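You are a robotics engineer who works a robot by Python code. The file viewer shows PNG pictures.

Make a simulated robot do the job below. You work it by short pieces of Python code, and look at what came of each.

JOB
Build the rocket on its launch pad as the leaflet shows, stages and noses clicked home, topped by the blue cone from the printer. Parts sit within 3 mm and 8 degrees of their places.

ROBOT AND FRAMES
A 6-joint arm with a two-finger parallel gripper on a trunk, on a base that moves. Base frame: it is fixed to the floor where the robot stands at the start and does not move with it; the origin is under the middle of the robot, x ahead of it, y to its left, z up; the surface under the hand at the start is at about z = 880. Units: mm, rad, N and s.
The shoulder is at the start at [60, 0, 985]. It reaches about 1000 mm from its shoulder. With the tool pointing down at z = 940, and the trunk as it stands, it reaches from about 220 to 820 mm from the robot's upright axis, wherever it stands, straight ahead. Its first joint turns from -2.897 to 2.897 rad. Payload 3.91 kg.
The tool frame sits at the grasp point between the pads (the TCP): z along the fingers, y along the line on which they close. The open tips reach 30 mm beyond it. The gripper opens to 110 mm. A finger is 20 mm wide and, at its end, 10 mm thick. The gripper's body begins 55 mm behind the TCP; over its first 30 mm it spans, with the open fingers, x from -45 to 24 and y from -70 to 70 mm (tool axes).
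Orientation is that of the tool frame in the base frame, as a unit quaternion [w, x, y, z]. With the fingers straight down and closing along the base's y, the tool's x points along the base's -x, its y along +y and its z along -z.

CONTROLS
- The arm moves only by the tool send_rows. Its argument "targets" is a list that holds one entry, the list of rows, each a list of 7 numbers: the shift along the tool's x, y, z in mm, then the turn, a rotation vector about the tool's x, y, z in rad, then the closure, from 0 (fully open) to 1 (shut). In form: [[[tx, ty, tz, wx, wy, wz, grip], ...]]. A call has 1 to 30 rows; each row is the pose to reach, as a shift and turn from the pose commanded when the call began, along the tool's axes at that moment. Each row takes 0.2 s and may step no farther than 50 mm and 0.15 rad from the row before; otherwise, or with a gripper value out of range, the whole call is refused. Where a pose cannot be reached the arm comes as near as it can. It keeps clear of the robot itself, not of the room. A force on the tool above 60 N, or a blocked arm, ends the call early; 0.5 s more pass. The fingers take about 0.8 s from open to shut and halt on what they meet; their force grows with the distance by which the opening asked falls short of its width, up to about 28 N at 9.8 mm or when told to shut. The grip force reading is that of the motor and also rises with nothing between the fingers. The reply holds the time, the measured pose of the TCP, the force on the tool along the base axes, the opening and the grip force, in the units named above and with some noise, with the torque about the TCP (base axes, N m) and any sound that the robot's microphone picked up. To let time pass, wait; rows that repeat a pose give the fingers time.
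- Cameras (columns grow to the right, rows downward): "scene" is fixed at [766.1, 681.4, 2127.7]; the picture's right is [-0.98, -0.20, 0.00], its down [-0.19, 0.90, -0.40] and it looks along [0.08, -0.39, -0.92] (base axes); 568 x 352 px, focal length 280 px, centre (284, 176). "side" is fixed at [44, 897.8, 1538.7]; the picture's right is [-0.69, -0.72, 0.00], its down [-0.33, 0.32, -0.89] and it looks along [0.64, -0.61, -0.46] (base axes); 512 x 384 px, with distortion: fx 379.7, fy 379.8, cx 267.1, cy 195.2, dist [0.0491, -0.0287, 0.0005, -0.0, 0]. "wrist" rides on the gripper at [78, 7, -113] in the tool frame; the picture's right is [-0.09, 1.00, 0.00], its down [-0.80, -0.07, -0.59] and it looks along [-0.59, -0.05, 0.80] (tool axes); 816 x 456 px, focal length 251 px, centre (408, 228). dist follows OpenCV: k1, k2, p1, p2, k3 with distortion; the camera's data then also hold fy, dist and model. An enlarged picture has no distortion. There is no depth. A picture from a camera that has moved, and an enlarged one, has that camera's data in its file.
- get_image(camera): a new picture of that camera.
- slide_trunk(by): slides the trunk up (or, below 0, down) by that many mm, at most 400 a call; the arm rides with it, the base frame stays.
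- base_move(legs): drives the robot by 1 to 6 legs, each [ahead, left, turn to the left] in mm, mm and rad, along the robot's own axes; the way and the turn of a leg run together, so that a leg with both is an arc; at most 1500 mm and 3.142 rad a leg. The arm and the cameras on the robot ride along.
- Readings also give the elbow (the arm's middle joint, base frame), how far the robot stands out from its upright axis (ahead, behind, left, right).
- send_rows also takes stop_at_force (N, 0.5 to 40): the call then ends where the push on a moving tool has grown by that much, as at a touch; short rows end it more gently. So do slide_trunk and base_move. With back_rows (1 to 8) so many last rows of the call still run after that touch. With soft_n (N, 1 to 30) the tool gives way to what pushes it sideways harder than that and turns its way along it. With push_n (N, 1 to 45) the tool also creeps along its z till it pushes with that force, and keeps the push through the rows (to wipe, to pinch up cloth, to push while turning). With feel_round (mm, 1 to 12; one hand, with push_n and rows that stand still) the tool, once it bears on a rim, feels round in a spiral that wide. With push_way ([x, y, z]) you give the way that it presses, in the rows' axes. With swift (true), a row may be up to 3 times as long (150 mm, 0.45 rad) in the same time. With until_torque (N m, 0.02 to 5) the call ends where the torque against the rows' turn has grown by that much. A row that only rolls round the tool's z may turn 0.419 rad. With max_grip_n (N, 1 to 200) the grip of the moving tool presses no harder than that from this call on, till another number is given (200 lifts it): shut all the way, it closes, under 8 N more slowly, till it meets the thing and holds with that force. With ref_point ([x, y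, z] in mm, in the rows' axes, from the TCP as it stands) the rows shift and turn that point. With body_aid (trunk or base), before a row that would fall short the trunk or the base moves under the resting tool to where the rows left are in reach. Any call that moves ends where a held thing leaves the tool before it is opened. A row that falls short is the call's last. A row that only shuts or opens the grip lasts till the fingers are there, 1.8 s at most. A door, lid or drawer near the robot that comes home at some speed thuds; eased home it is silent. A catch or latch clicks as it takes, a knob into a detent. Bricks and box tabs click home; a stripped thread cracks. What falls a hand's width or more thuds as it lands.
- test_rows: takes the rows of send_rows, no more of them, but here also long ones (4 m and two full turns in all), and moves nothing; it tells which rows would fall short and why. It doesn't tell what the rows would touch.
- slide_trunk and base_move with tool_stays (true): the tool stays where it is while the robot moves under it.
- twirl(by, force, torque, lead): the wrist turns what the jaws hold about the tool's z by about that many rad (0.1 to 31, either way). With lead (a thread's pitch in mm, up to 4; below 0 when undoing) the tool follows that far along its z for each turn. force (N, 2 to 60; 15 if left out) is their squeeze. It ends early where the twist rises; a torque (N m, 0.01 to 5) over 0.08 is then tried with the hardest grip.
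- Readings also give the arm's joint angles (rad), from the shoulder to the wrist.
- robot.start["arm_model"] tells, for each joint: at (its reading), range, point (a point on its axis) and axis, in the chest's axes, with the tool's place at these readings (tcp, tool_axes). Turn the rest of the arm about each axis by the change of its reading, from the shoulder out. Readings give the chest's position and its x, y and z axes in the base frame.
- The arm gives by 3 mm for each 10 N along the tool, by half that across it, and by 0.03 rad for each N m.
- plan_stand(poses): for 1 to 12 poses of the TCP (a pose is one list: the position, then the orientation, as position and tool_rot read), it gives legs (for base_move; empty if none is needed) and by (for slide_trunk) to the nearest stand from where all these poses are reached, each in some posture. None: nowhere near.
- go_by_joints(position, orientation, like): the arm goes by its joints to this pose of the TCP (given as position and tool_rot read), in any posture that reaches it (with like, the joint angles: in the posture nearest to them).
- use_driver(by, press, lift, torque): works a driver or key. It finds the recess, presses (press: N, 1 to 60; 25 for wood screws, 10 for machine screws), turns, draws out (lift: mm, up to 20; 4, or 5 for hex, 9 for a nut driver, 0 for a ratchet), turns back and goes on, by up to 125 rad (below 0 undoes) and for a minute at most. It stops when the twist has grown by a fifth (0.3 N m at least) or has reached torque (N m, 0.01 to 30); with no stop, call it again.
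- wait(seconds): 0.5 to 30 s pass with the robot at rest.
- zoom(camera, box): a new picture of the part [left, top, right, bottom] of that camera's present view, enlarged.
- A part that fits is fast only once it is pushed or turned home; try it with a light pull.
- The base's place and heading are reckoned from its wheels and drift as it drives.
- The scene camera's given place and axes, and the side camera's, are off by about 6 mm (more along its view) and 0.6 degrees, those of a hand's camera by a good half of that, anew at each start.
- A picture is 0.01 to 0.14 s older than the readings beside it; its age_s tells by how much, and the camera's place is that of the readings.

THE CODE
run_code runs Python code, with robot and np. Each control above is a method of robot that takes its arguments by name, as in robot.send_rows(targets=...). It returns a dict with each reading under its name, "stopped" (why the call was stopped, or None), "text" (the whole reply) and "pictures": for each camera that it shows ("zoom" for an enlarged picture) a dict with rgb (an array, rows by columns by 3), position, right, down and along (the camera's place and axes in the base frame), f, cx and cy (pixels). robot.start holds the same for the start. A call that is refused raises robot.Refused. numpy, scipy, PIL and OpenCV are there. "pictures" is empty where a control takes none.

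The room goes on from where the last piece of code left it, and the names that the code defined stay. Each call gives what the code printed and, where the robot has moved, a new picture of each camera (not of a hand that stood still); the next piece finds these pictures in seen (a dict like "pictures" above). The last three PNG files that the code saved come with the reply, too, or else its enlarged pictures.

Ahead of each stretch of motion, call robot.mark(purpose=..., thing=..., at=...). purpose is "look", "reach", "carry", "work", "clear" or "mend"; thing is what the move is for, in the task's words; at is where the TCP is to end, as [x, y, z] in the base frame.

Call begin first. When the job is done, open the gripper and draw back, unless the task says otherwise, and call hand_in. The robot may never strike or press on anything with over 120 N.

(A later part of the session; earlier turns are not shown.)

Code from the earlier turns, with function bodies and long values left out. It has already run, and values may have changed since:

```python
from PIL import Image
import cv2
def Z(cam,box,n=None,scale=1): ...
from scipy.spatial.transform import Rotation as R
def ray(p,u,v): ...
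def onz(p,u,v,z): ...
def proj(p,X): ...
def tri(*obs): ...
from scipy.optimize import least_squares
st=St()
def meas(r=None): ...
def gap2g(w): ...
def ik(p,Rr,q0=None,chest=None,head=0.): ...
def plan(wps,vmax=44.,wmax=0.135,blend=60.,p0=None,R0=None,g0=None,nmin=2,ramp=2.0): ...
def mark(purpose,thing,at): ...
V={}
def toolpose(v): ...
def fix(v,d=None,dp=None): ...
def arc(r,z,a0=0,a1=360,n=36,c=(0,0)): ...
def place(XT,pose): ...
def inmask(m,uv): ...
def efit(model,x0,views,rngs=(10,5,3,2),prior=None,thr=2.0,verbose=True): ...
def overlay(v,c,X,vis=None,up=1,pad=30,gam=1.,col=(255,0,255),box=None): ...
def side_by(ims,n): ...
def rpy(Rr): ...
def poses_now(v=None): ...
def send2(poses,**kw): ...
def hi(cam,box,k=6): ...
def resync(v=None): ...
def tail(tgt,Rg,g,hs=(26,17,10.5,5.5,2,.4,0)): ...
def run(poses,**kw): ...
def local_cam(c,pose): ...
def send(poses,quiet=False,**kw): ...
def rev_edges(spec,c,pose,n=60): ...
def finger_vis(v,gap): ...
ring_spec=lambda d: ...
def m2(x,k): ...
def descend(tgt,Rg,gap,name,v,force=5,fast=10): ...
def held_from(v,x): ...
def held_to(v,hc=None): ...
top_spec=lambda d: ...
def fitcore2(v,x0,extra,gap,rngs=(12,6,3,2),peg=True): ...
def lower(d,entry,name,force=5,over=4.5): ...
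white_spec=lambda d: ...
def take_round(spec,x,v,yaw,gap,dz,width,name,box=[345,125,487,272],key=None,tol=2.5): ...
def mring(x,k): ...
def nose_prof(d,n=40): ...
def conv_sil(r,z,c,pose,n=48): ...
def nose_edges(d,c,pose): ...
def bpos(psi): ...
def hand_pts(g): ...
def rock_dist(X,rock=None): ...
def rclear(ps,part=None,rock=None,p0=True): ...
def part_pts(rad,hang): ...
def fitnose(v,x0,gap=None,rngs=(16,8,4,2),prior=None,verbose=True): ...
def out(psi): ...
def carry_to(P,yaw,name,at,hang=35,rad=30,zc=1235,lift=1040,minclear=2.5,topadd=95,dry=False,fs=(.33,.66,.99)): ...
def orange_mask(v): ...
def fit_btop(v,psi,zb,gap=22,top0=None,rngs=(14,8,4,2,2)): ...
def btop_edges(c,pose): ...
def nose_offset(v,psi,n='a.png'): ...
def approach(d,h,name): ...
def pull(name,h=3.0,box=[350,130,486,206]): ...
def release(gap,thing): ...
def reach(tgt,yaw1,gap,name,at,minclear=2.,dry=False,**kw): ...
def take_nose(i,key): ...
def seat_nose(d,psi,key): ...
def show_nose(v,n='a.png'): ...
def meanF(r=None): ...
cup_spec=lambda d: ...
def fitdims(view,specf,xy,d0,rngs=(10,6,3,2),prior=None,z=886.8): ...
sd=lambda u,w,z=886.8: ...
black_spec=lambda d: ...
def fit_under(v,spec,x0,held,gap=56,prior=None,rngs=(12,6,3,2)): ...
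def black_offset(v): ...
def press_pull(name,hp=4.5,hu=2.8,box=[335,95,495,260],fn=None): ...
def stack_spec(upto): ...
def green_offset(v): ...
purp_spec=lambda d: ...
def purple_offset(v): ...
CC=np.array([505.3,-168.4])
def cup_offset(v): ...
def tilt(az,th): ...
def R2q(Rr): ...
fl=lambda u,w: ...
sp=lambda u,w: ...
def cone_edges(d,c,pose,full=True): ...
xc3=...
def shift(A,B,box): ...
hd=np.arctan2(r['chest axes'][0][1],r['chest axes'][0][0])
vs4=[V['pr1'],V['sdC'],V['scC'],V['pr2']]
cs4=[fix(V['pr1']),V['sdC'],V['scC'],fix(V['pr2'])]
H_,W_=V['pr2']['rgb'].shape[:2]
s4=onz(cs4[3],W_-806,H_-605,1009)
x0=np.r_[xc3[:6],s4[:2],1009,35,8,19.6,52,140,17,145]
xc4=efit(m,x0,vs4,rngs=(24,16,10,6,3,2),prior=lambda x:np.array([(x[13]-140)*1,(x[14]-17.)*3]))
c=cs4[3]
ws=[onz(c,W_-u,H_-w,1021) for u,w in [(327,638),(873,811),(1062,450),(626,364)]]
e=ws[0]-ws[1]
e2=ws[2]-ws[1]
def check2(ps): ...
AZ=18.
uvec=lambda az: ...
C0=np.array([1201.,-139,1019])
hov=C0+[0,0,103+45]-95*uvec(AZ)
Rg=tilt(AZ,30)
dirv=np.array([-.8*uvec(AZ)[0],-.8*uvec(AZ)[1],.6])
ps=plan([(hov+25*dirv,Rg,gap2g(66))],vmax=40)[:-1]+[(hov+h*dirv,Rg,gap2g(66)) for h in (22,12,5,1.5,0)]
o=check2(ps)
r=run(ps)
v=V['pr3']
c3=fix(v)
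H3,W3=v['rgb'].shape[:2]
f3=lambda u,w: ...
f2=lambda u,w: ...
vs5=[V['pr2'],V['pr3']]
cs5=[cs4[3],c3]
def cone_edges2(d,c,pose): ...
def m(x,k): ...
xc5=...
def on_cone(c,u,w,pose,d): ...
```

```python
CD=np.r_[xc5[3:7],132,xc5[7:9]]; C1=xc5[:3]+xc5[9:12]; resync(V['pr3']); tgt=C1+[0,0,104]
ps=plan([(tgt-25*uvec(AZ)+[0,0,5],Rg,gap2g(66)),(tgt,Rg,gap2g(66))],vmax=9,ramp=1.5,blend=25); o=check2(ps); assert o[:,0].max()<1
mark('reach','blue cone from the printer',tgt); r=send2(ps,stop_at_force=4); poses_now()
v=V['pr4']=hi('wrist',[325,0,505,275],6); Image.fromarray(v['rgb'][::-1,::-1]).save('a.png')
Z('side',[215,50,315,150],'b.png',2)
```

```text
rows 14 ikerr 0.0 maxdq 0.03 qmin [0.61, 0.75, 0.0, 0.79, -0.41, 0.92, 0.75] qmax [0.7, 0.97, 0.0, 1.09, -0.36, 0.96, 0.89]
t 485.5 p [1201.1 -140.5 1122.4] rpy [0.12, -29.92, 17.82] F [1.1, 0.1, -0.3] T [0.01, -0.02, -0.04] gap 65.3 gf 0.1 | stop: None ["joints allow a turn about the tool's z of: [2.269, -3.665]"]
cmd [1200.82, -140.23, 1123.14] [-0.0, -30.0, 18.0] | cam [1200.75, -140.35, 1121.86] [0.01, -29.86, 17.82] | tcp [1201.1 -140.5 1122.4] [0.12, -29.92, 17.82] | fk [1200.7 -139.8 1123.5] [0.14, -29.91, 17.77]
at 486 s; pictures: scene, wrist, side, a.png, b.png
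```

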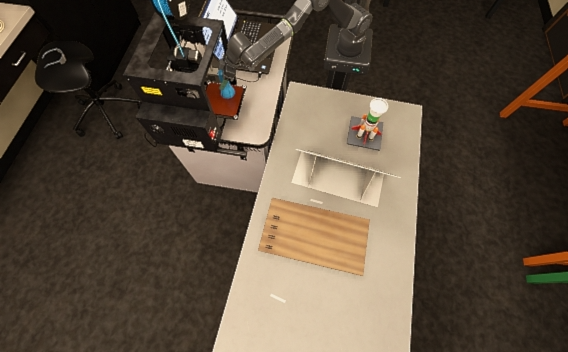

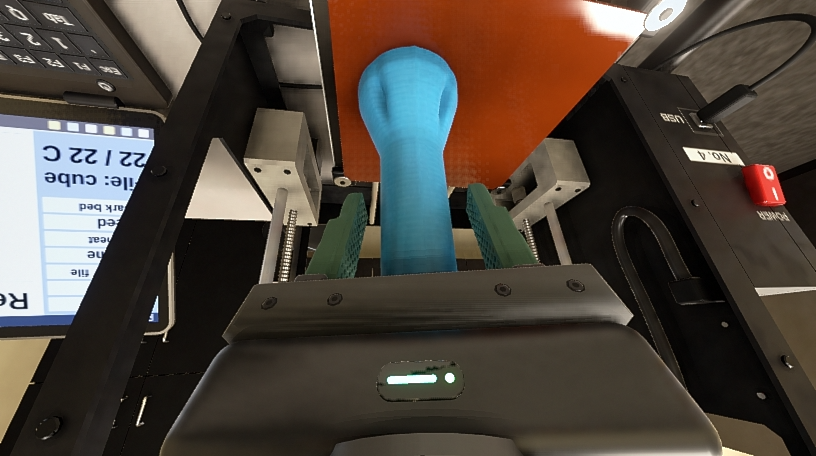

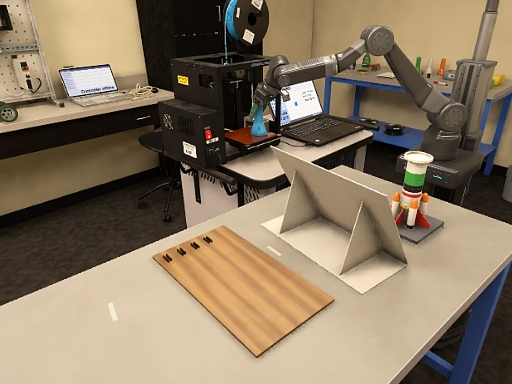

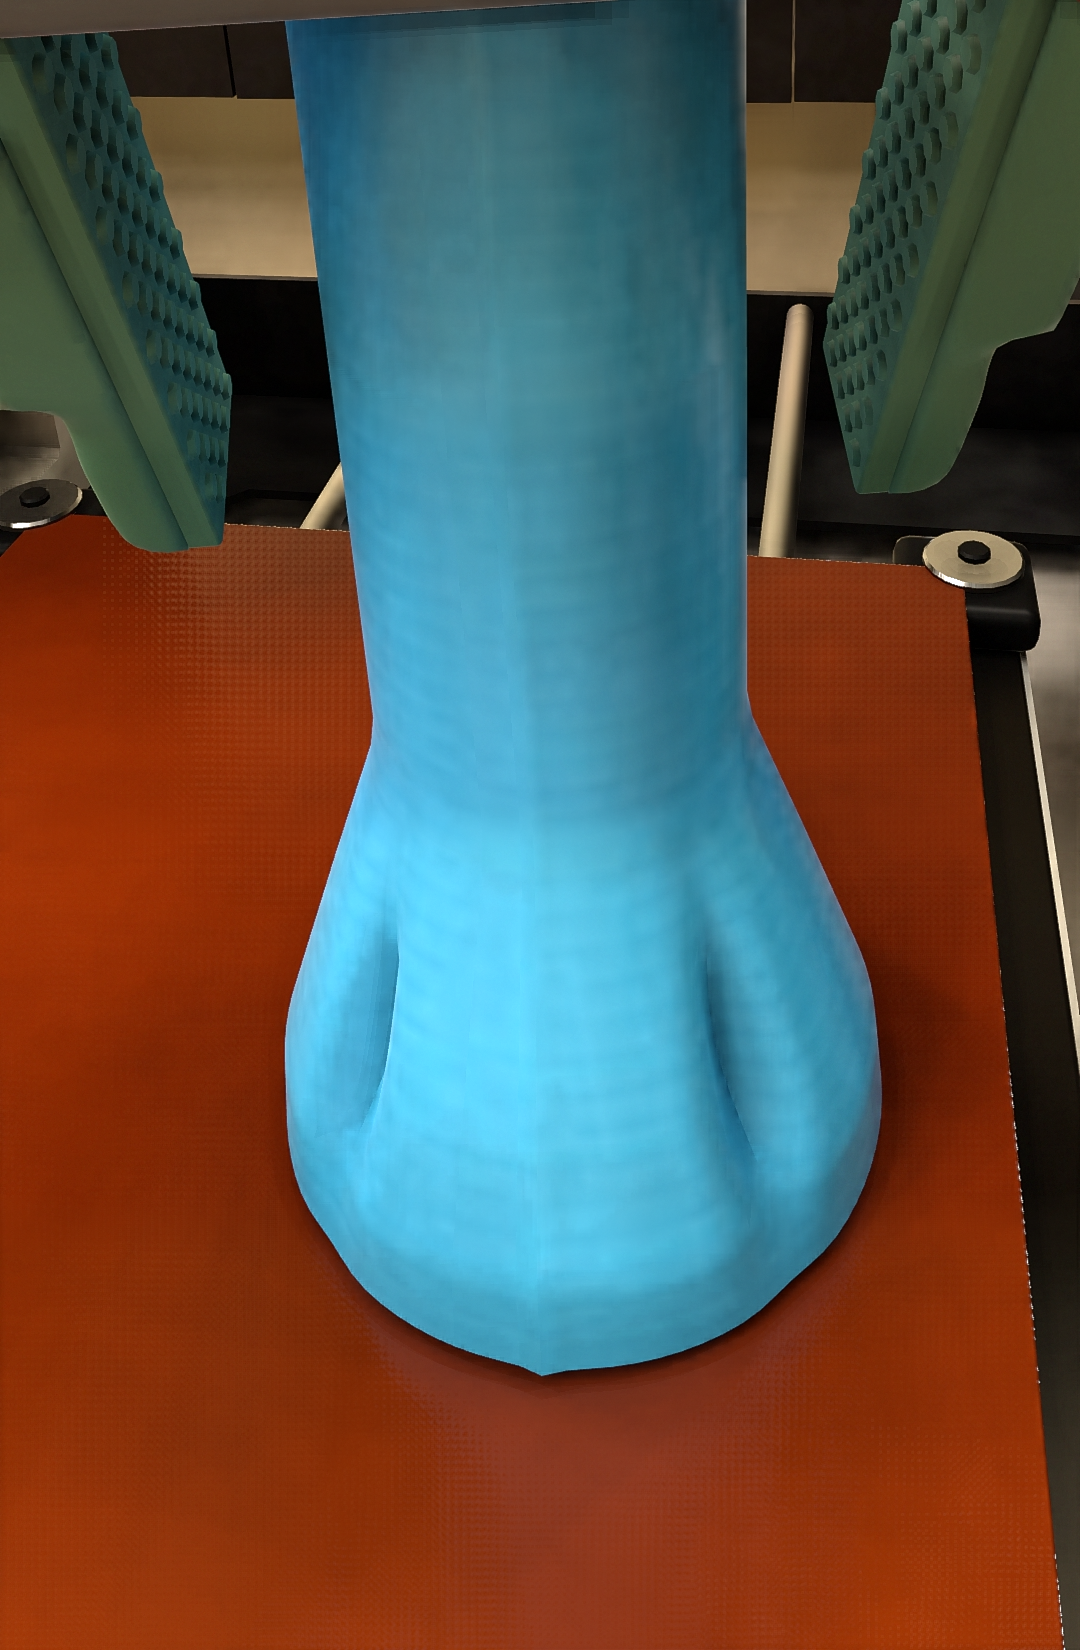

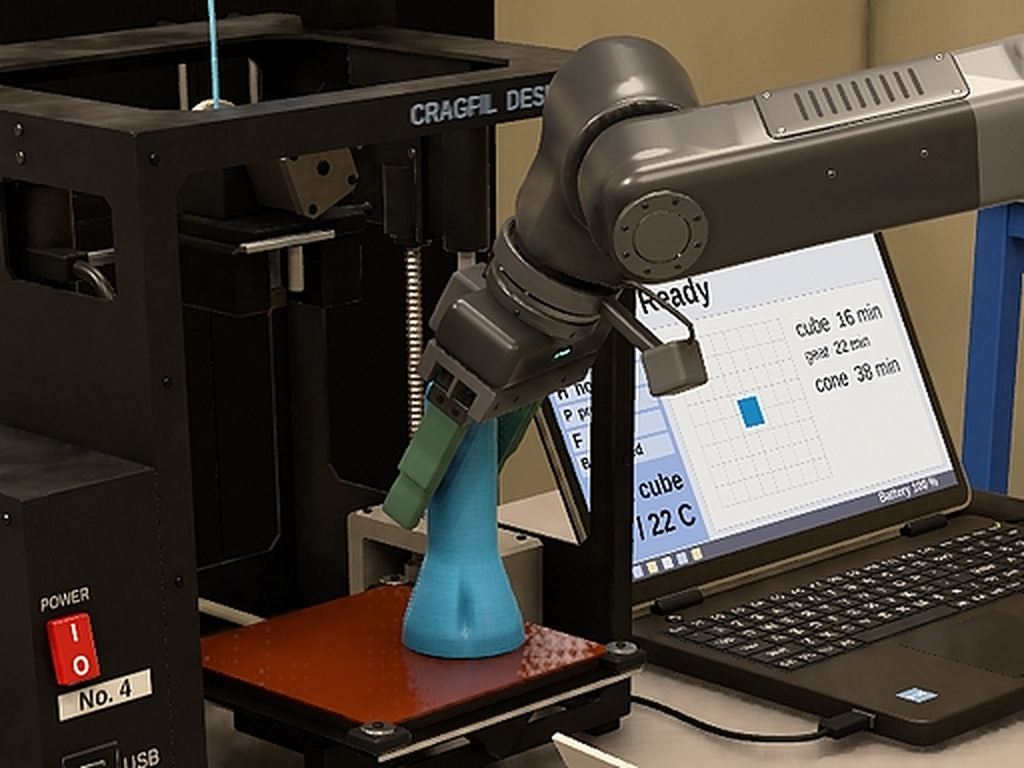

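```python
v=V['pr4']; vs6=[V['pr2'],V['pr3'],v]; cs6=[cs4[3],c3,fix(v)]; fv4=finger_vis(v,66)
def m(x,k):
    dp=np.zeros(3) if k==2 else x[9+3*k:12+3*k]
    X,T,vis=cone_edges2(np.r_[x[3:7],132,x[7:9]],cs6[k],[*(x[:3]+dp),0])
    if k==2: vis=vis&fv4(cs6[2],X)
    return cs6[k],X,T,vis
xc6=efit(m,np.r_[C1,xc5[3:9],np.zeros(6)],vs6,rngs=(20,10,6,3,2),prior=lambda x:x[9:15]/.9,thr=1.)
CD=np.r_[xc6[3:7],132,xc6[7:9]]; p_,R_=toolpose(v); dd=xc6[:3]-p_; print('cone from TCP: along',dd@uvec(AZ),'across',dd@uvec(AZ+90),'down',dd[2])
o=m(xc6,2); side_by([overlay(v,cs6[2],o[1][o[3]])[::-1,::-1][::1]],'a.png')
H4,W4=v['rgb'].shape[:2]
for u,w in [(755,1165),(358,1135),(541,1300)]: print(on_cone(cs6[2],W4-u,H4-w,xc6[:3],xc6[3:7]))
```

```text
x [1200.6, -140.7, 1019.21, 35.05, 7.88, 19.6, 51.37, 17.69, 141.64, -0.33, 1.25, 0.94, 0.11, 0.44, 0.16] 
 sd [0.39, 0.12, 0.52, 0.12, 0.24, 0.06, 0.24, 0.11, 0.43, 0.6, 0.44, 0.43, 0.28, 0.09, 0.19] n [116, 111, 82] rms 0.39
cone from TCP: along -0.2602685155343875 across -0.2920718491353343 down -102.65421146957237
(np.float64(227.2), np.float64(16.9))
(np.float64(148.4), np.float64(17.6))
(np.float64(187.1), np.float64(9.5))
at 486 s; pictures: a.png
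```

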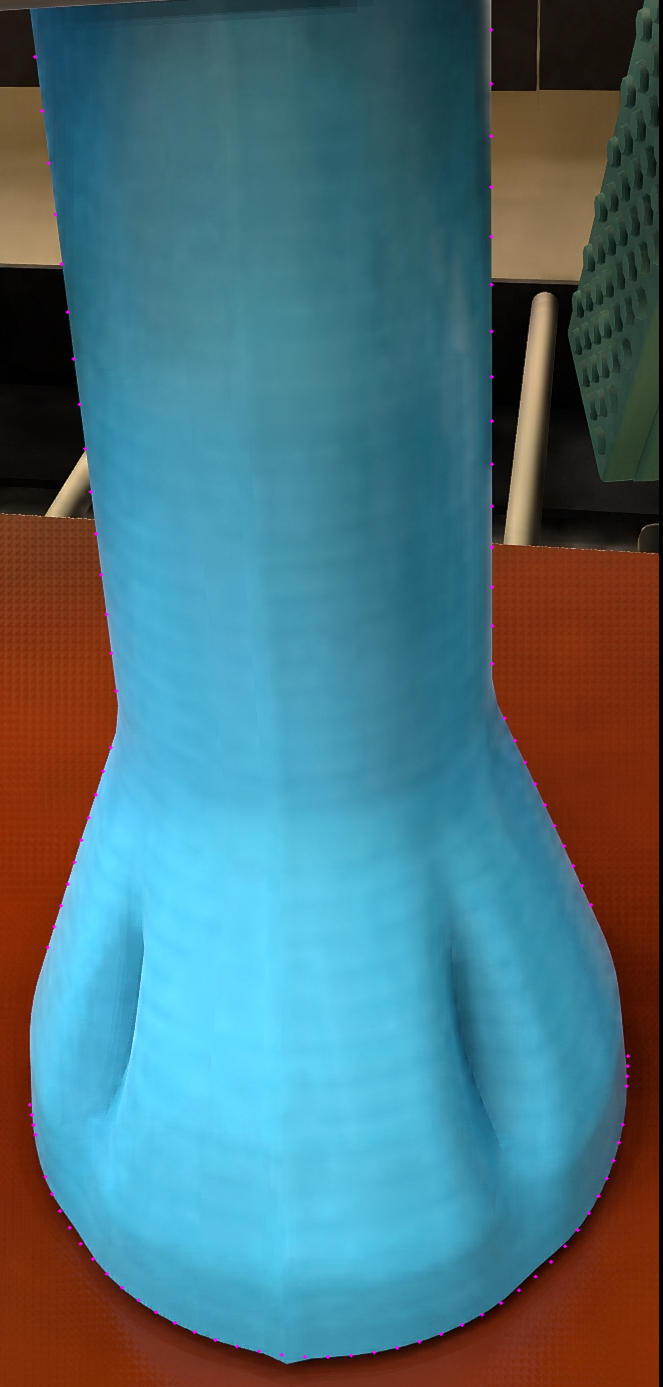

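```python
r=send([(st.p,st.R,1.0)])
def fitcone(v,x0,rngs=(6,3,2),extra=None,prior=None,verbose=True):
    c=fix(v); fv=finger_vis(v,39.5); P=lambda x:[x[0],x[1],x[2],0,*x[3:5]] if len(x)>3 else [*x,0]
    def m(x,k):
        X,T,vis=cone_edges2(CD,c,P(x)); vis=vis&fv(c,X)
        if extra: vis&=extra(c,X)
        return c,X,T,vis
    x=efit(m,x0,[v],rngs=rngs,prior=prior,thr=1.,verbose=verbose); o=m(x,0); fitcone.X=o[1][o[3]]; return x
held_from(v,xc6[:3]); w=V['pr5']=hi('wrist',[340,0,490,275],6); x=fitcone(w,held_to(w)[:3],rngs=(10,5,3,2)); held_from(w,x); HC0=st.hc
assert 35<r['finger_gap']<41
p0=st.p.copy(); mark('carry','blue cone from the printer',[480,-140,1213])
r=send2([(p0+[0,0,h]-uvec(AZ)*b_,st.R,1) for h,b_ in ((1.5,0),(4,0),(8,1),(12,3),(14,5))],stop_at_force=10)
w=V['pr6']=hi('wrist',[340,0,490,275],6); x=fitcone(w,held_to(w),prior=lambda x:x[3:5]*.3); held_from(w,x); print(HC0,st.hc)
Z('side',[225,85,295,150],'b.png',2)
```

```text
t 487.0 p [1201.5 -140.7 1122.1] rpy [-0.07, -29.55, 17.87] F [-0.5, 0.4, 0.2] T [0.01, -0.01, 0.0] gap 37.9 gf 28.4 | stop: None ['mean force: [-0.16, -0.14, 0.12]', "joints allow a turn about the tool's z of: [2.269, -3.665]"]
in tool [51.33, -0.32, 88.9] lean [-28.52, 0.01]
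x [1200.71, -140.17, 1020.03] 
 sd [0.06, 0.03, 0.1] n [62] rms 0.49
in tool [50.96, 0.17, 88.47] lean [-28.34, -0.13]
t 488.4 p [1197.3 -141.1 1136.6] rpy [-0.07, -29.55, 17.87] F [-0.5, 0.4, -0.8] T [0.02, -0.04, 0.0] gap 37.9 gf 28.1 | stop: None ["joints allow a turn about the tool's z of: [2.269, -3.665]"]
x [1195.78, -142.19, 1034.81, -0.2, 0.14] 
 sd [0.08, 0.03, 0.09, 0.05, 0.16] n [67] rms 0.34
in tool [51.04, 0.11, 88.44] lean [-28.55, -0.01]
(array([51. ,  0.2, 88.5]), array([-0.5, -0. , -0.9])) (array([51. ,  0.1, 88.4]), array([-0.5, -0. , -0.9]))
at 488 s; pictures: scene, wrist, side, b.png
```

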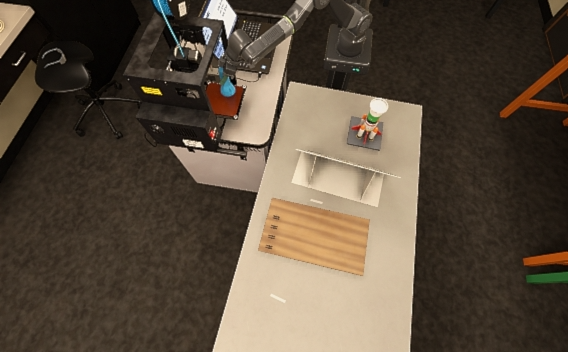

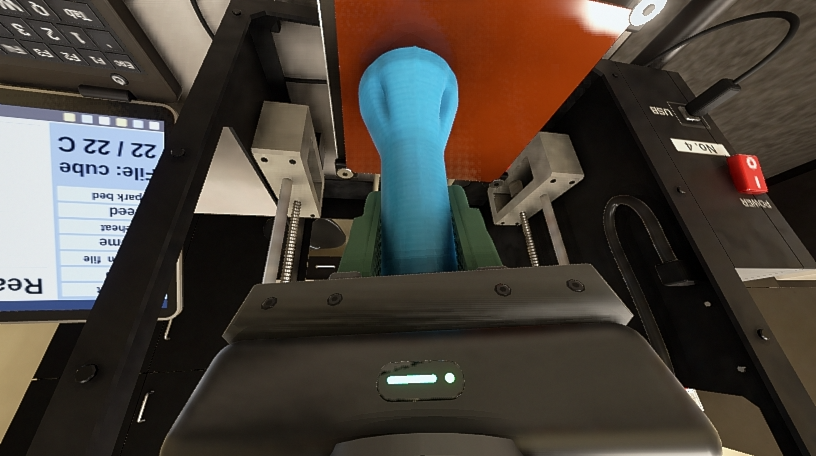

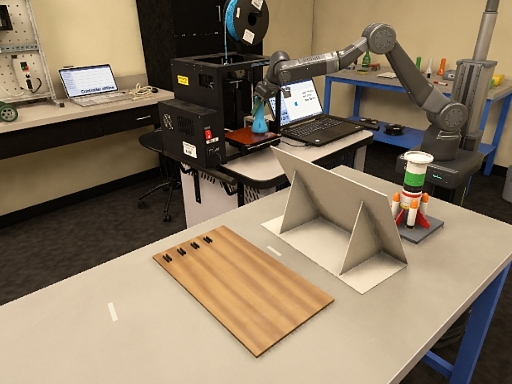

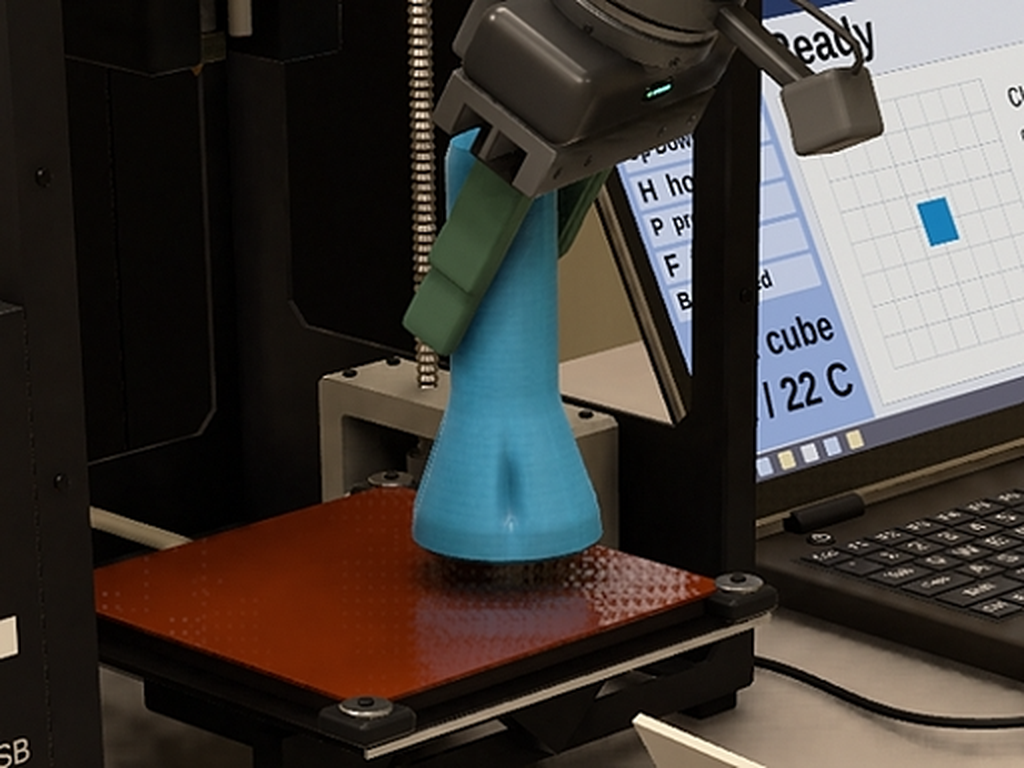

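```python
def m(x,k):
    X,T,vis=cone_edges2(CD,cs4[k],[x[2*k],x[2*k+1],1019.2,0]); return cs4[k],X,T,vis
xo=efit(m,[1224,-175,1212,-171,1228.5,-177],vs4[:3],rngs=(16,10,6,3,2),thr=1.)
s3=Z('side',[398,140,440,185]); s4=Z('scene',[358,92,398,127])
res=[]
for w_ in (s3,s4):
    u0=proj(w_,np.array([[505.3,-168.4,1116.5]]))[0]
    m_=(np.asarray(w_['rgb']).min(2)>215); yy,xx=np.nonzero(m_); g0=onz(w_,np.median(xx),np.median(yy),1113)[:2]
    def m(x,k):
        X,T,vis=rev_edges(dict(circ=[(39.8,46.5,'all'),(35.65,46.5,'all')],solid=[]),w_,[x[0],x[1],1070,0]); return w_,X,T,vis
    res.append(efit(m,g0,[w_],rngs=(20,10,5,3,2)))
print('cone->rocket: wrist',CC-xo[:2],'side',res[0]-xo[2:4],'scene',res[1]-xo[4:6])
H1,W1=V['pr1']['rgb'].shape[:2]; wo=[onz(cs4[0],W1-u,H1-w,1022) for u,w in [(995,929),(1452,722),(765,846)]]; print(np.round(wo,1))
e=wo[0]-wo[1]; e2=wo[2]-wo[0]; print('old normal',np.degrees(np.arctan2(e[1],e[0]))-90,np.degrees(np.arctan2(e2[1],e2[0])))
```

```text
x [1224.69, -175.1, 1212.77, -171.13, 1228.59, -177.44] 
 sd [0.19, 0.09, 0.22, 0.21, 0.09, 0.14] n [122, 102, 111] rms 0.43
x [501.72, -167.17] 
 sd [0.08, 0.13] n [103] rms 0.41
x [525.15, -146.26] 
 sd [0.25, 0.21] n [12] rms 0.34
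cone->rocket: wrist [-719.4    6.7] side [-711.1    4. ] scene [-703.4   31.2]
[[1142.1  -42.4 1022. ]
 [1147.3 -225.9 1022. ]
 [1323.5  -37.  1022. ]]
old normal 1.632944878593804 1.6833541180293101
at 488 s; pictures: 1280_zoom.png, 1281_zoom.png
```

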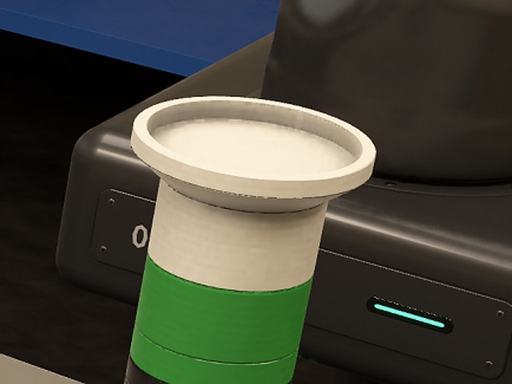

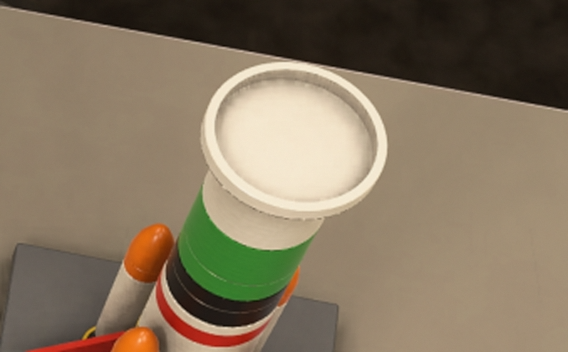

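```python
RK=np.array([483.7,-155.2]); AZ2=56.; R2=tilt(AZ2,30); p=st.p.copy()
tgt=np.r_[RK,1116.5+36]-R2.apply(st.hc[0]); print(tgt)
ps=plan([(p-125*uvec(AZ)+[0,0,14],st.R,1),([900,-180,1235],tilt(29,30),1),([620,-160,1285],tilt(49,30),1),(tgt+[0,0,30],R2,1),(tgt+[0,0,22],R2,1)],vmax=38,blend=70,ramp=3)+tail(tgt,R2,1,(15,9,4.5,1.8,.4,0))
o=check2(ps); P=np.array([q[0] for q in ps]); print(np.round(P).astype(int).tolist())
assert o[:,0].max()<1 and o[:,1].max()<.25
mark('carry','blue cone from the printer',tgt-[0,0,43]); r=run(ps); poses_now()
v=V['z1']=hi('wrist',[325,0,505,275],6); Image.fromarray(v['rgb'][:1100][::-1,::-1]).save('a.png')
```

```text
[ 483.8 -155.3 1254.6]
rows 29 ikerr 0.0 maxdq 0.13 qmin [-0.54, 0.31, 0.0, 0.82, -0.52, 0.86, 0.76] qmax [0.69, 0.94, 0.0, 1.47, -0.36, 1.26, 1.34]
[[1190, -144, 1138], [1173, -149, 1140], [1143, -159, 1143], [1108, -170, 1148], [1072, -178, 1156], [1038, -180, 1170], [1004, -180, 1186], [971, -180, 1202], [937, -180, 1218], [902, -180, 1232], [866, -178, 1241], [830, -175, 1248], [793, -172, 1254], [756, -170, 1261], [720, -167, 1267], [683, -165, 1274], [646, -162, 1280], [609, -160, 1284], [572, -158, 1285], [535, -157, 1285], [504, -156, 1284], [485, -155, 1282], [484, -155, 1277], [484, -155, 1270], [484, -155, 1264], [484, -155, 1259], [484, -155, 1256], [484, -155, 1255], [484, -155, 1255]]
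t 495.4 p [ 484.6 -153.1 1256.7] rpy [0.34, -29.64, 55.64] F [0.7, -0.1, -0.5] T [-0.02, 0.0, -0.02] gap 37.9 gf 27.8 | stop: None ["joints allow a turn about the tool's z of: [1.571, -4.189]"]
cmd [483.78, -155.28, 1254.61] [0.0, -30.0, 56.0] | cam [484.92, -154.59, 1256.71] [0.21, -29.65, 55.61] | tcp [ 484.6 -153.1 1256.7] [0.34, -29.64, 55.64] | fk [ 483.5 -152.4 1257.9] [0.33, -29.7, 55.55]
at 495 s; pictures: scene, wrist, side, a.png
```

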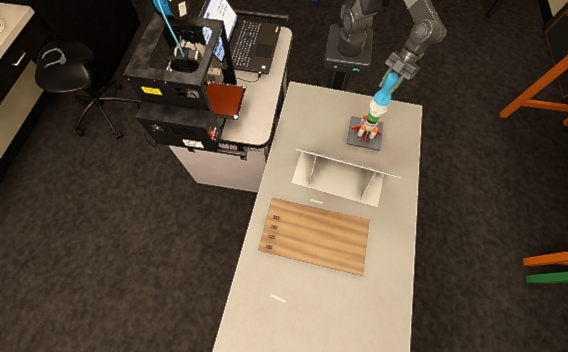

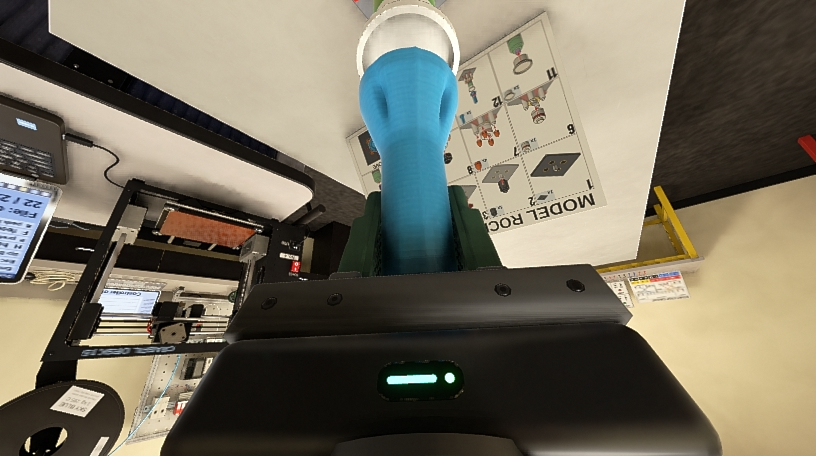

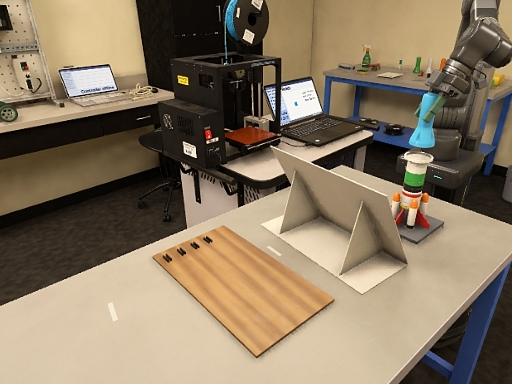

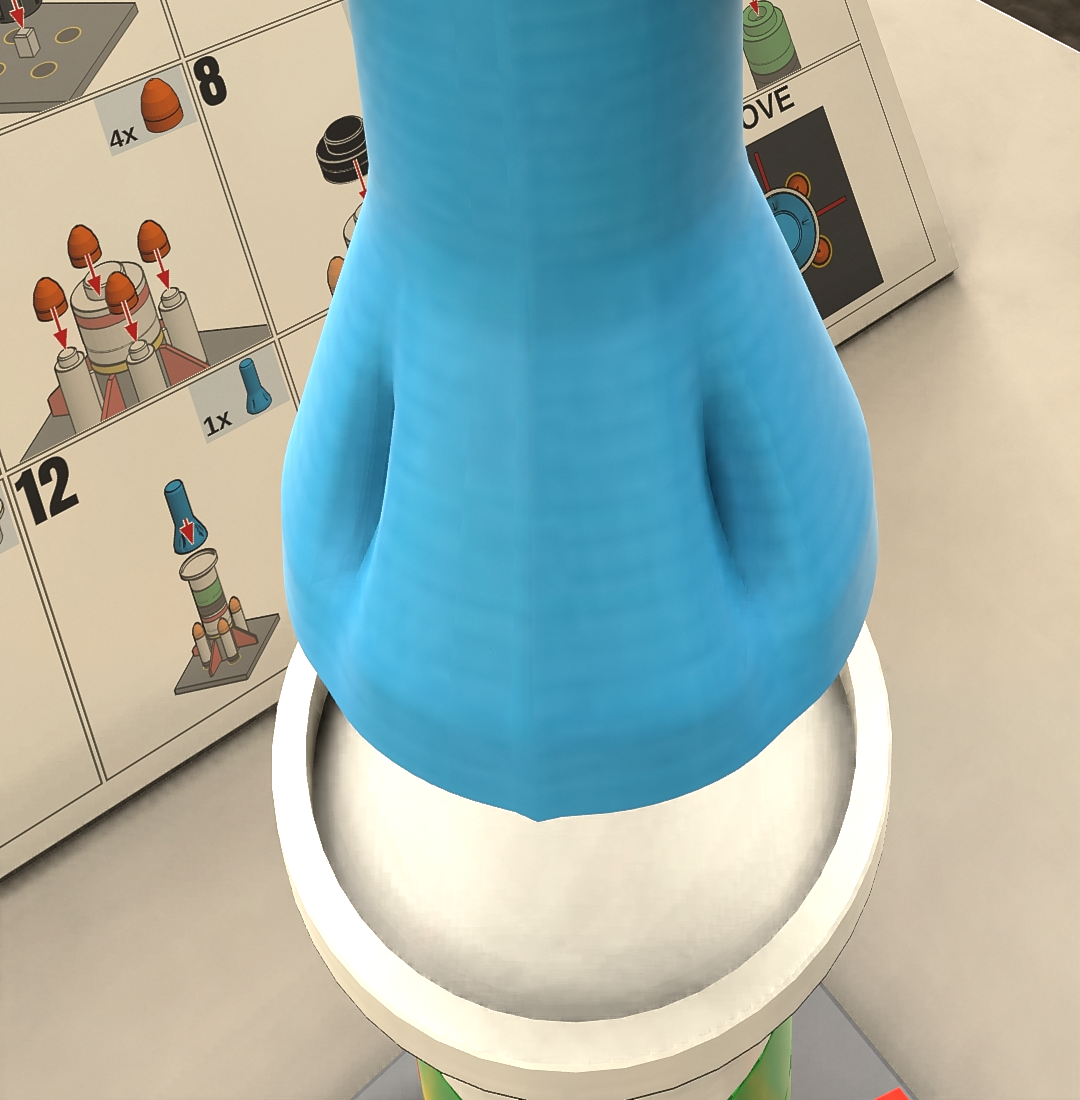

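```python
def blue_mask(v,k=9):
    h=cv2.cvtColor(np.asarray(v['rgb']),cv2.COLOR_RGB2HSV); m=((h[...,0]>=90)&(h[...,0]<=110)&(h[...,1]>110)&(h[...,2]>70)).astype(np.uint8)
    return cv2.dilate(cv2.morphologyEx(m,cv2.MORPH_OPEN,np.ones((3,3),np.uint8)),np.ones((k,k),np.uint8))
rim_spec=dict(circ=[(39.8,46.54,'all'),(35.65,46.54,'all'),(39.9,39.75,'near')],solid=[(39.8,39.75,46.5)])
def fitrim(v,c,x0,rngs,prior=None,k=11,n=120):
    bm=blue_mask(v,k)
    def m(x,kk):
        X,T,vis=rev_edges(rim_spec,c,[*x[:3],0],n=n); vis&=inmask(bm,proj(c,X))==0; return c,X,T,vis
    x=efit(m,x0,[v],rngs=rngs,prior=prior,thr=1.); o=m(x,0); fitrim.X=o[1][o[3]]; return x
def cone_offset(v,x0,rngs=(8,4,2),side=True):
    xh=fitcone(v,held_to(v),rngs=(5,3,2),prior=lambda x:(x[3:5]-held_to(v)[3:5])*2); held_from(v,xh)
    xu=fitrim(v,fix(v),x0,rngs,prior=lambda x:np.array([(x[2]-1070)*.8]))
    d=xh[:3]-xu-[0,0,39.6]; print('wrist offset',np.round(d,2).tolist(),'along',round(d@uvec(AZ2),2),'across',round(d@uvec(AZ2+90),2))
    ims=[overlay(v,fix(v),np.vstack([fitcone.X,fitrim.X]),box=[170,0,830,640])[::-1,::-1]]
    if side:
        s=Z('side',[392,108,456,178]); xs=fitrim(s,s,[501.7,-167.2,1070],(5,3,2),prior=lambda x:np.array([(x[2]-1070)*30]),k=7); Xr=fitrim.X
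        Rh=R.from_euler('z',-1.6,degrees=True); g=xs+[0,0,39.6]+Rh.apply(d)
        def m(x,k):
            X,T,vis=cone_edges2(CD,s,[*x[:3],0]); vis=vis&(X[:,2]<x[2]+62)&(X[:,2]>1117.5); vis[8:28]=False; return s,X,T,vis
        w_=g-np.array(s['position']); w_/=np.linalg.norm(w_)
        xk=efit(m,g,[s],rngs=(5,3,2),thr=1.,prior=lambda x:np.array([(x-g)@w_*5]))
        ds=Rh.inv().apply(xk-xs-[0,0,39.6]); lat=Rh.inv().apply(np.cross(w_,[0,0,1])); lat/=np.linalg.norm(lat)
        print('side offset',np.round(ds,2).tolist(),'lateral dir',np.round(lat,2),'side',round(ds@lat,2),'wrist',round(d@lat,2))
        o=m(xk,0); ims.append(overlay(s,s,np.vstack([Xr,o[1][o[3]]]),up=3,pad=15)); cone_offset.side=(ds,lat)
    side_by(ims,'a.png'); cone_offset.xu=xu; return d
v=V['z1']; H_,W_=1100,1080; c=fix(v); g=(onz(c,W_-272,H_-765,1116.5)+onz(c,W_-891,H_-750,1116.5))/2; print(g)
d=cone_offset(v,np.r_[g[:2],1070],rngs=(30,16,8,4,2))
```

```text
[ 479.1 -158.2 1116.5]
x [484.27, -154.77, 1154.54, -0.1, 0.32] 
 sd [0.05, 0.06, 0.09, 0.13, 0.11] n [66] rms 0.32
in tool [51.0, 0.12, 88.53] lean [-28.58, -0.02]
x [479.05, -158.45, 1070.58] 
 sd [0.09, 0.12, 0.34] n [27] rms 0.58
wrist offset [5.21, 3.68, 44.36] along 5.97 across -2.26
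x [501.74, -167.34, 1070.0] 
 sd [0.09, 0.14, 0.03] n [286] rms 0.38
x [505.8, -164.59, 1154.61] 
 sd [0.27, 0.23, 0.2] n [19] rms 0.62
side offset [3.98, 2.87, 45.01] lateral dir [-0.9 -0.4  0. ] side -4.82 wrist -6.28
at 495 s; pictures: a.png
```

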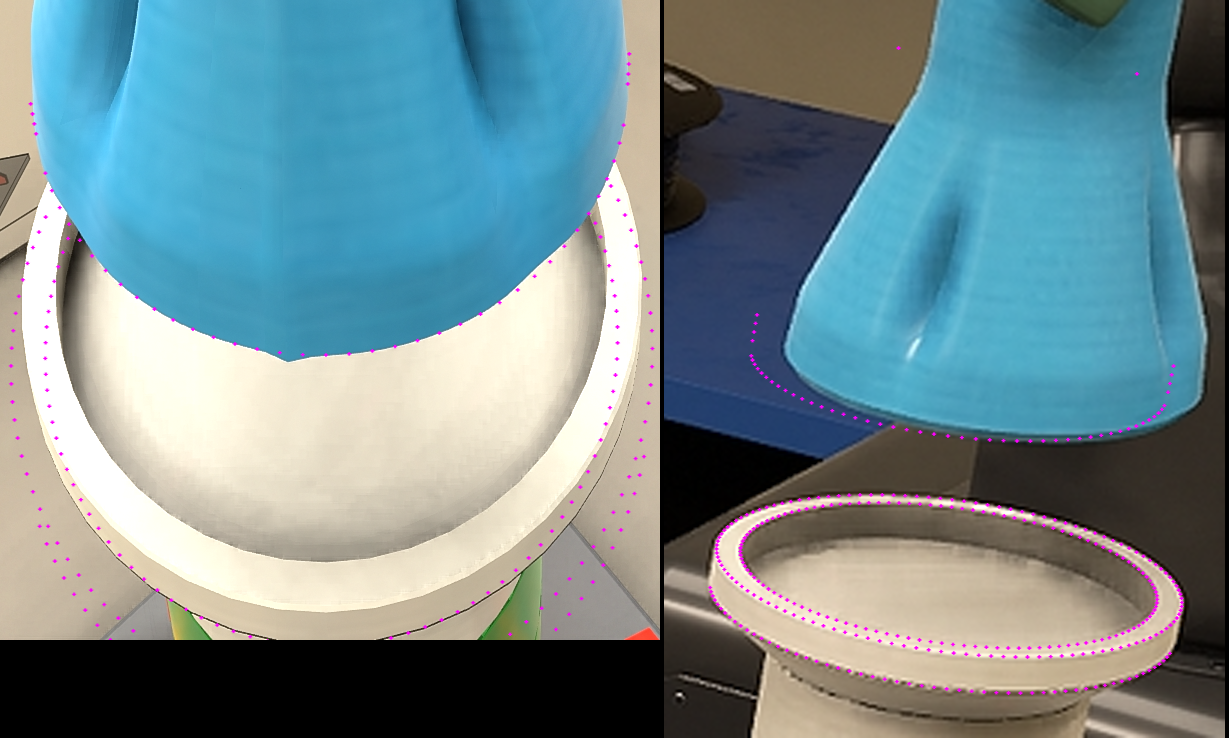

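```python
pn=onz(c,W_-577,H_-1071,1116.5); dirn=pn-c['position']; dirn[2]=0; dirn/=np.linalg.norm(dirn); g=pn+39.8*dirn; print(g)
d=cone_offset(v,np.r_[g[:2],1070],rngs=(14,8,4,2))
```

```text
[ 479.8 -149.8 1116.5]
x [484.27, -154.77, 1154.54, -0.11, 0.32] 
 sd [0.05, 0.06, 0.09, 0.14, 0.11] n [66] rms 0.32
in tool [51.0, 0.12, 88.52] lean [-28.58, -0.02]
x [479.71, -150.79, 1070.36] 
 sd [0.05, 0.09, 0.21] n [42] rms 0.64
wrist offset [4.55, -3.98, 44.59] along -0.75 across -6.0
x [501.74, -167.34, 1070.0] 
 sd [0.09, 0.14, 0.03] n [285] rms 0.38
x [503.47, -172.61, 1154.17] 
 sd [0.15, 0.18, 0.11] n [54] rms 0.32
side offset [1.88, -5.22, 44.57] lateral dir [-0.9 -0.4  0. ] side 0.5 wrist -2.45
at 495 s; pictures: a.png
```

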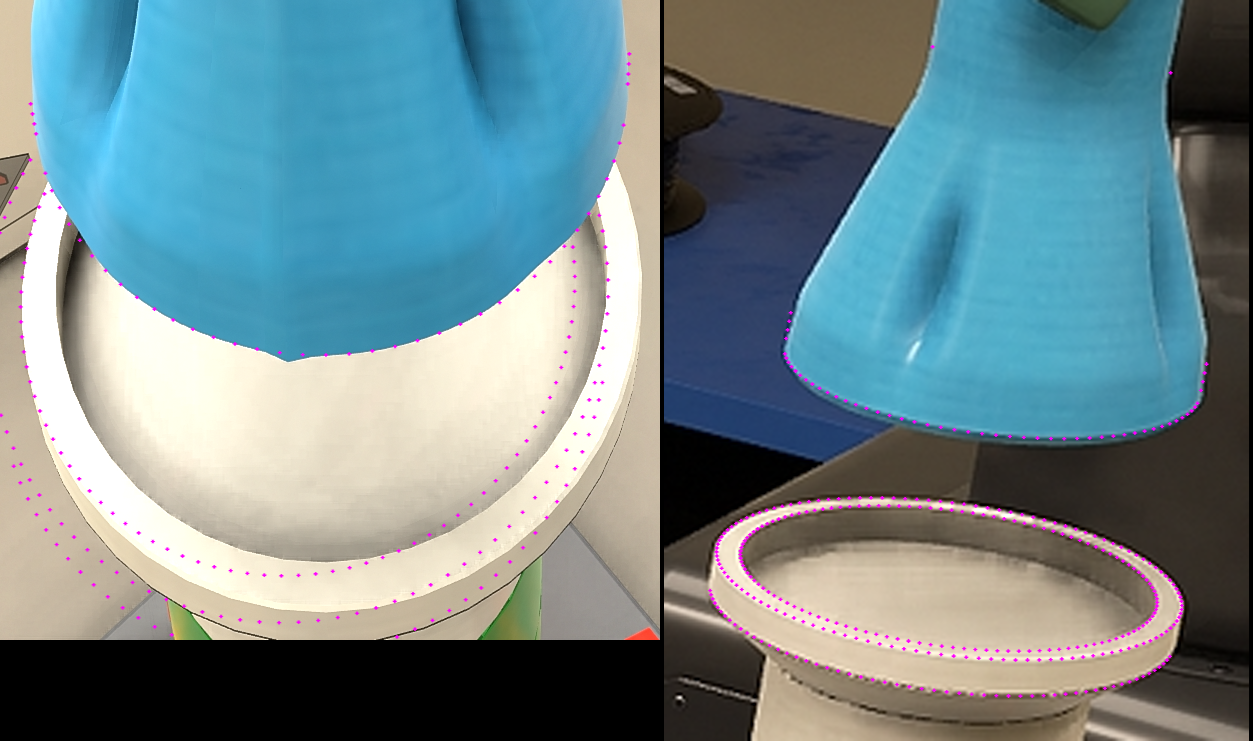

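```python
Pp=np.array([onz(c,W_-u,H_-w,1116.5)[:2] for u,w in [(306,760),(577,1021),(857,745)]])
s_=least_squares(lambda x:np.hypot(*(Pp-x[:2]).T)-x[2],[484,-150,35.6]); print(s_.x)
d=cone_offset(v,np.r_[s_.x[:2],1070],rngs=(8,4,3,2))
```

```text
[ 484.  -152.3   35.7]
x [484.26, -154.77, 1154.54, -0.11, 0.32] 
 sd [0.05, 0.06, 0.09, 0.14, 0.11] n [66] rms 0.32
in tool [51.0, 0.12, 88.52] lean [-28.58, -0.02]
x [483.78, -152.56, 1070.44] 
 sd [0.03, 0.05, 0.13] n [134] rms 0.5
wrist offset [0.48, -2.2, 44.51] along -1.56 across -1.63
x [501.74, -167.34, 1070.0] 
 sd [0.09, 0.14, 0.03] n [286] rms 0.38
x [502.34, -169.87, 1155.19] 
 sd [0.15, 0.18, 0.11] n [53] rms 0.3
side offset [0.67, -2.52, 45.59] lateral dir [-0.9 -0.4  0. ] side 0.45 wrist 0.49
at 495 s; pictures: a.png
```

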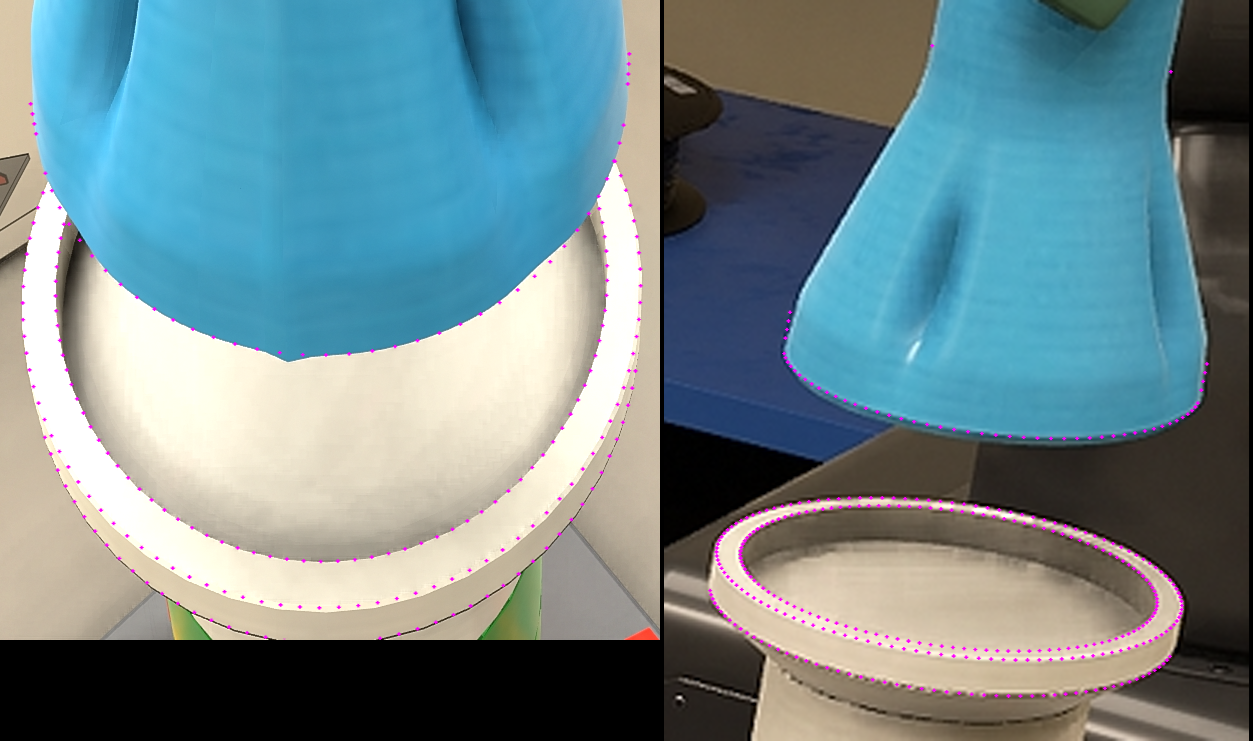

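```python
p0=st.p.copy(); e=-np.array([d[0],d[1],0]); Hh=d[2]-15.5
ps=[(p0+e*s-[0,0,Hh*f],st.R,1) for s,f in zip([.2,.5,.8,.95,1,1,1],[.1,.3,.55,.76,.9,.98,1])]
mark('carry','blue cone from the printer',meas()[0]+e-[0,0,d[2]]); r=send2(ps,stop_at_force=3)
v=V['z2']=hi('wrist',[325,0,505,275],6); d=cone_offset(v,cone_offset.xu,rngs=(10,6,3,2))
```

```text
t 497.3 p [ 484.8 -150.8 1228.5] rpy [0.31, -29.76, 55.54] F [0.2, 0.3, -0.2] T [0.04, -0.05, -0.02] gap 37.9 gf 27.6 | stop: None ["joints allow a turn about the tool's z of: [1.571, -4.363]"]
x [483.99, -151.63, 1125.98, -0.12, 0.21] 
 sd [0.05, 0.07, 0.09, 0.14, 0.1] n [63] rms 0.32
in tool [51.03, 0.12, 88.53] lean [-28.59, -0.02]
x [483.71, -151.76, 1070.73] 
 sd [0.03, 0.05, 0.1] n [140] rms 0.64
wrist offset [0.29, 0.13, 15.65] along 0.27 across -0.17
x [501.93, -167.69, 1070.0] 
 sd [0.1, 0.17, 0.03] n [171] rms 0.39
x [502.2, -167.96, 1126.22] 
 sd [0.15, 0.18, 0.11] n [54] rms 0.34
side offset [0.28, -0.26, 16.62] lateral dir [-0.9 -0.4  0. ] side -0.14 wrist -0.32
at 497 s; pictures: scene, wrist, side, a.png
```

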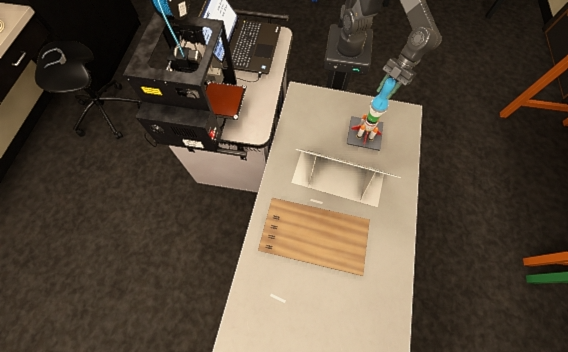

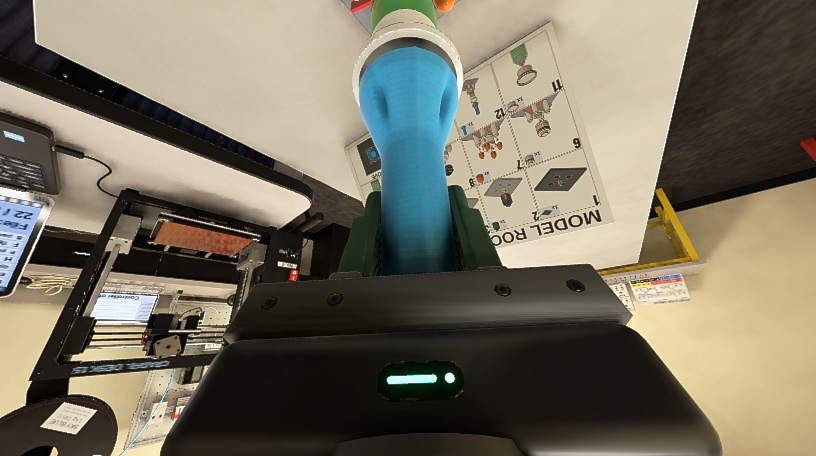

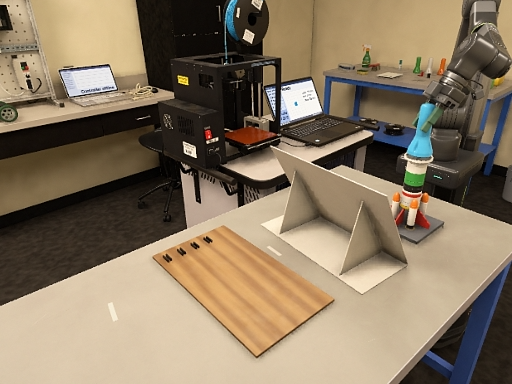

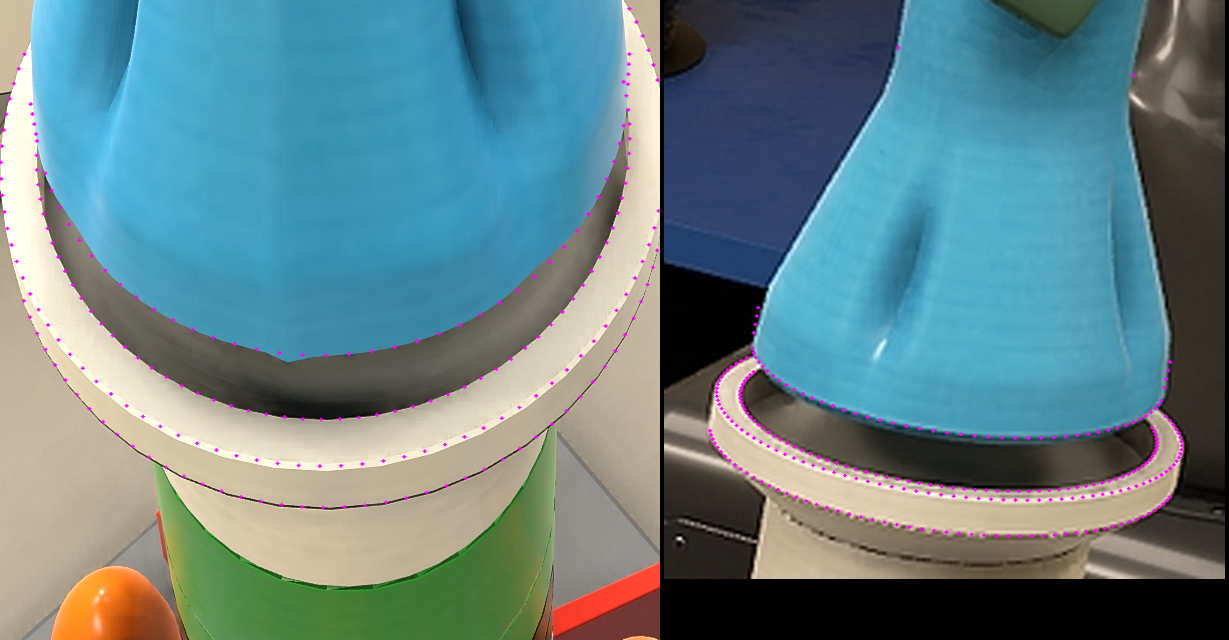

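```python
p0=st.p.copy(); e=np.array([-.2,0,0]); mark('carry','blue cone from the printer',meas()[0]-[0,0,14.5])
ps=[(p0+e-[0,0,h],st.R,1) for h in (1.5,3.5,5.2,6.7,8.2,9.7,11.2,12.5,13.7,14.9,16,17,18,19,20)]
r=send2(ps,stop_at_force=3.5)
v=V['z3']=hi('wrist',[325,0,505,275],6); d=cone_offset(v,cone_offset.xu,rngs=(10,6,3,2))
```

```text
t 500.2 p [ 485.3 -149.9 1213.3] rpy [0.34, -29.64, 55.64] F [-0.6, 0.2, -1.1] T [-0.04, -0.02, 0.01] gap 37.9 gf 27.8 | stop: stopped in row 12: the force on the tool changed by as much as was asked; the commanded pose now lies on the row's line, as far along as the tool got ["joints allow a turn about the tool's z of: [1.571, -4.363]", "stopped in row 12: the force on the tool changed by as much as was asked; the commanded pose now lies on the row's line, as far along as the tool got"]
x [484.7, -149.74, 1111.62, 0.06, 0.31] 
 sd [0.06, 0.08, 0.1, 0.15, 0.11] n [50] rms 0.44
in tool [51.03, 0.13, 88.57] lean [-28.56, -0.03]
x [484.01, -150.45, 1070.96] 
 sd [0.03, 0.03, 0.07] n [134] rms 0.56
wrist offset [0.69, 0.72, 1.06] along 0.98 across -0.17
x [501.81, -167.51, 1070.0] 
 sd [0.12, 0.22, 0.03] n [110] rms 0.44
x [502.21, -166.96, 1110.7] 
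 sd [8.27, 19.22, 56.64] n [2] rms 0.0
side offset [0.38, 0.56, 1.1] lateral dir [-0.9 -0.4  0. ] side -0.59 wrist -0.93
at 500 s; pictures: scene, wrist, side, a.png
```

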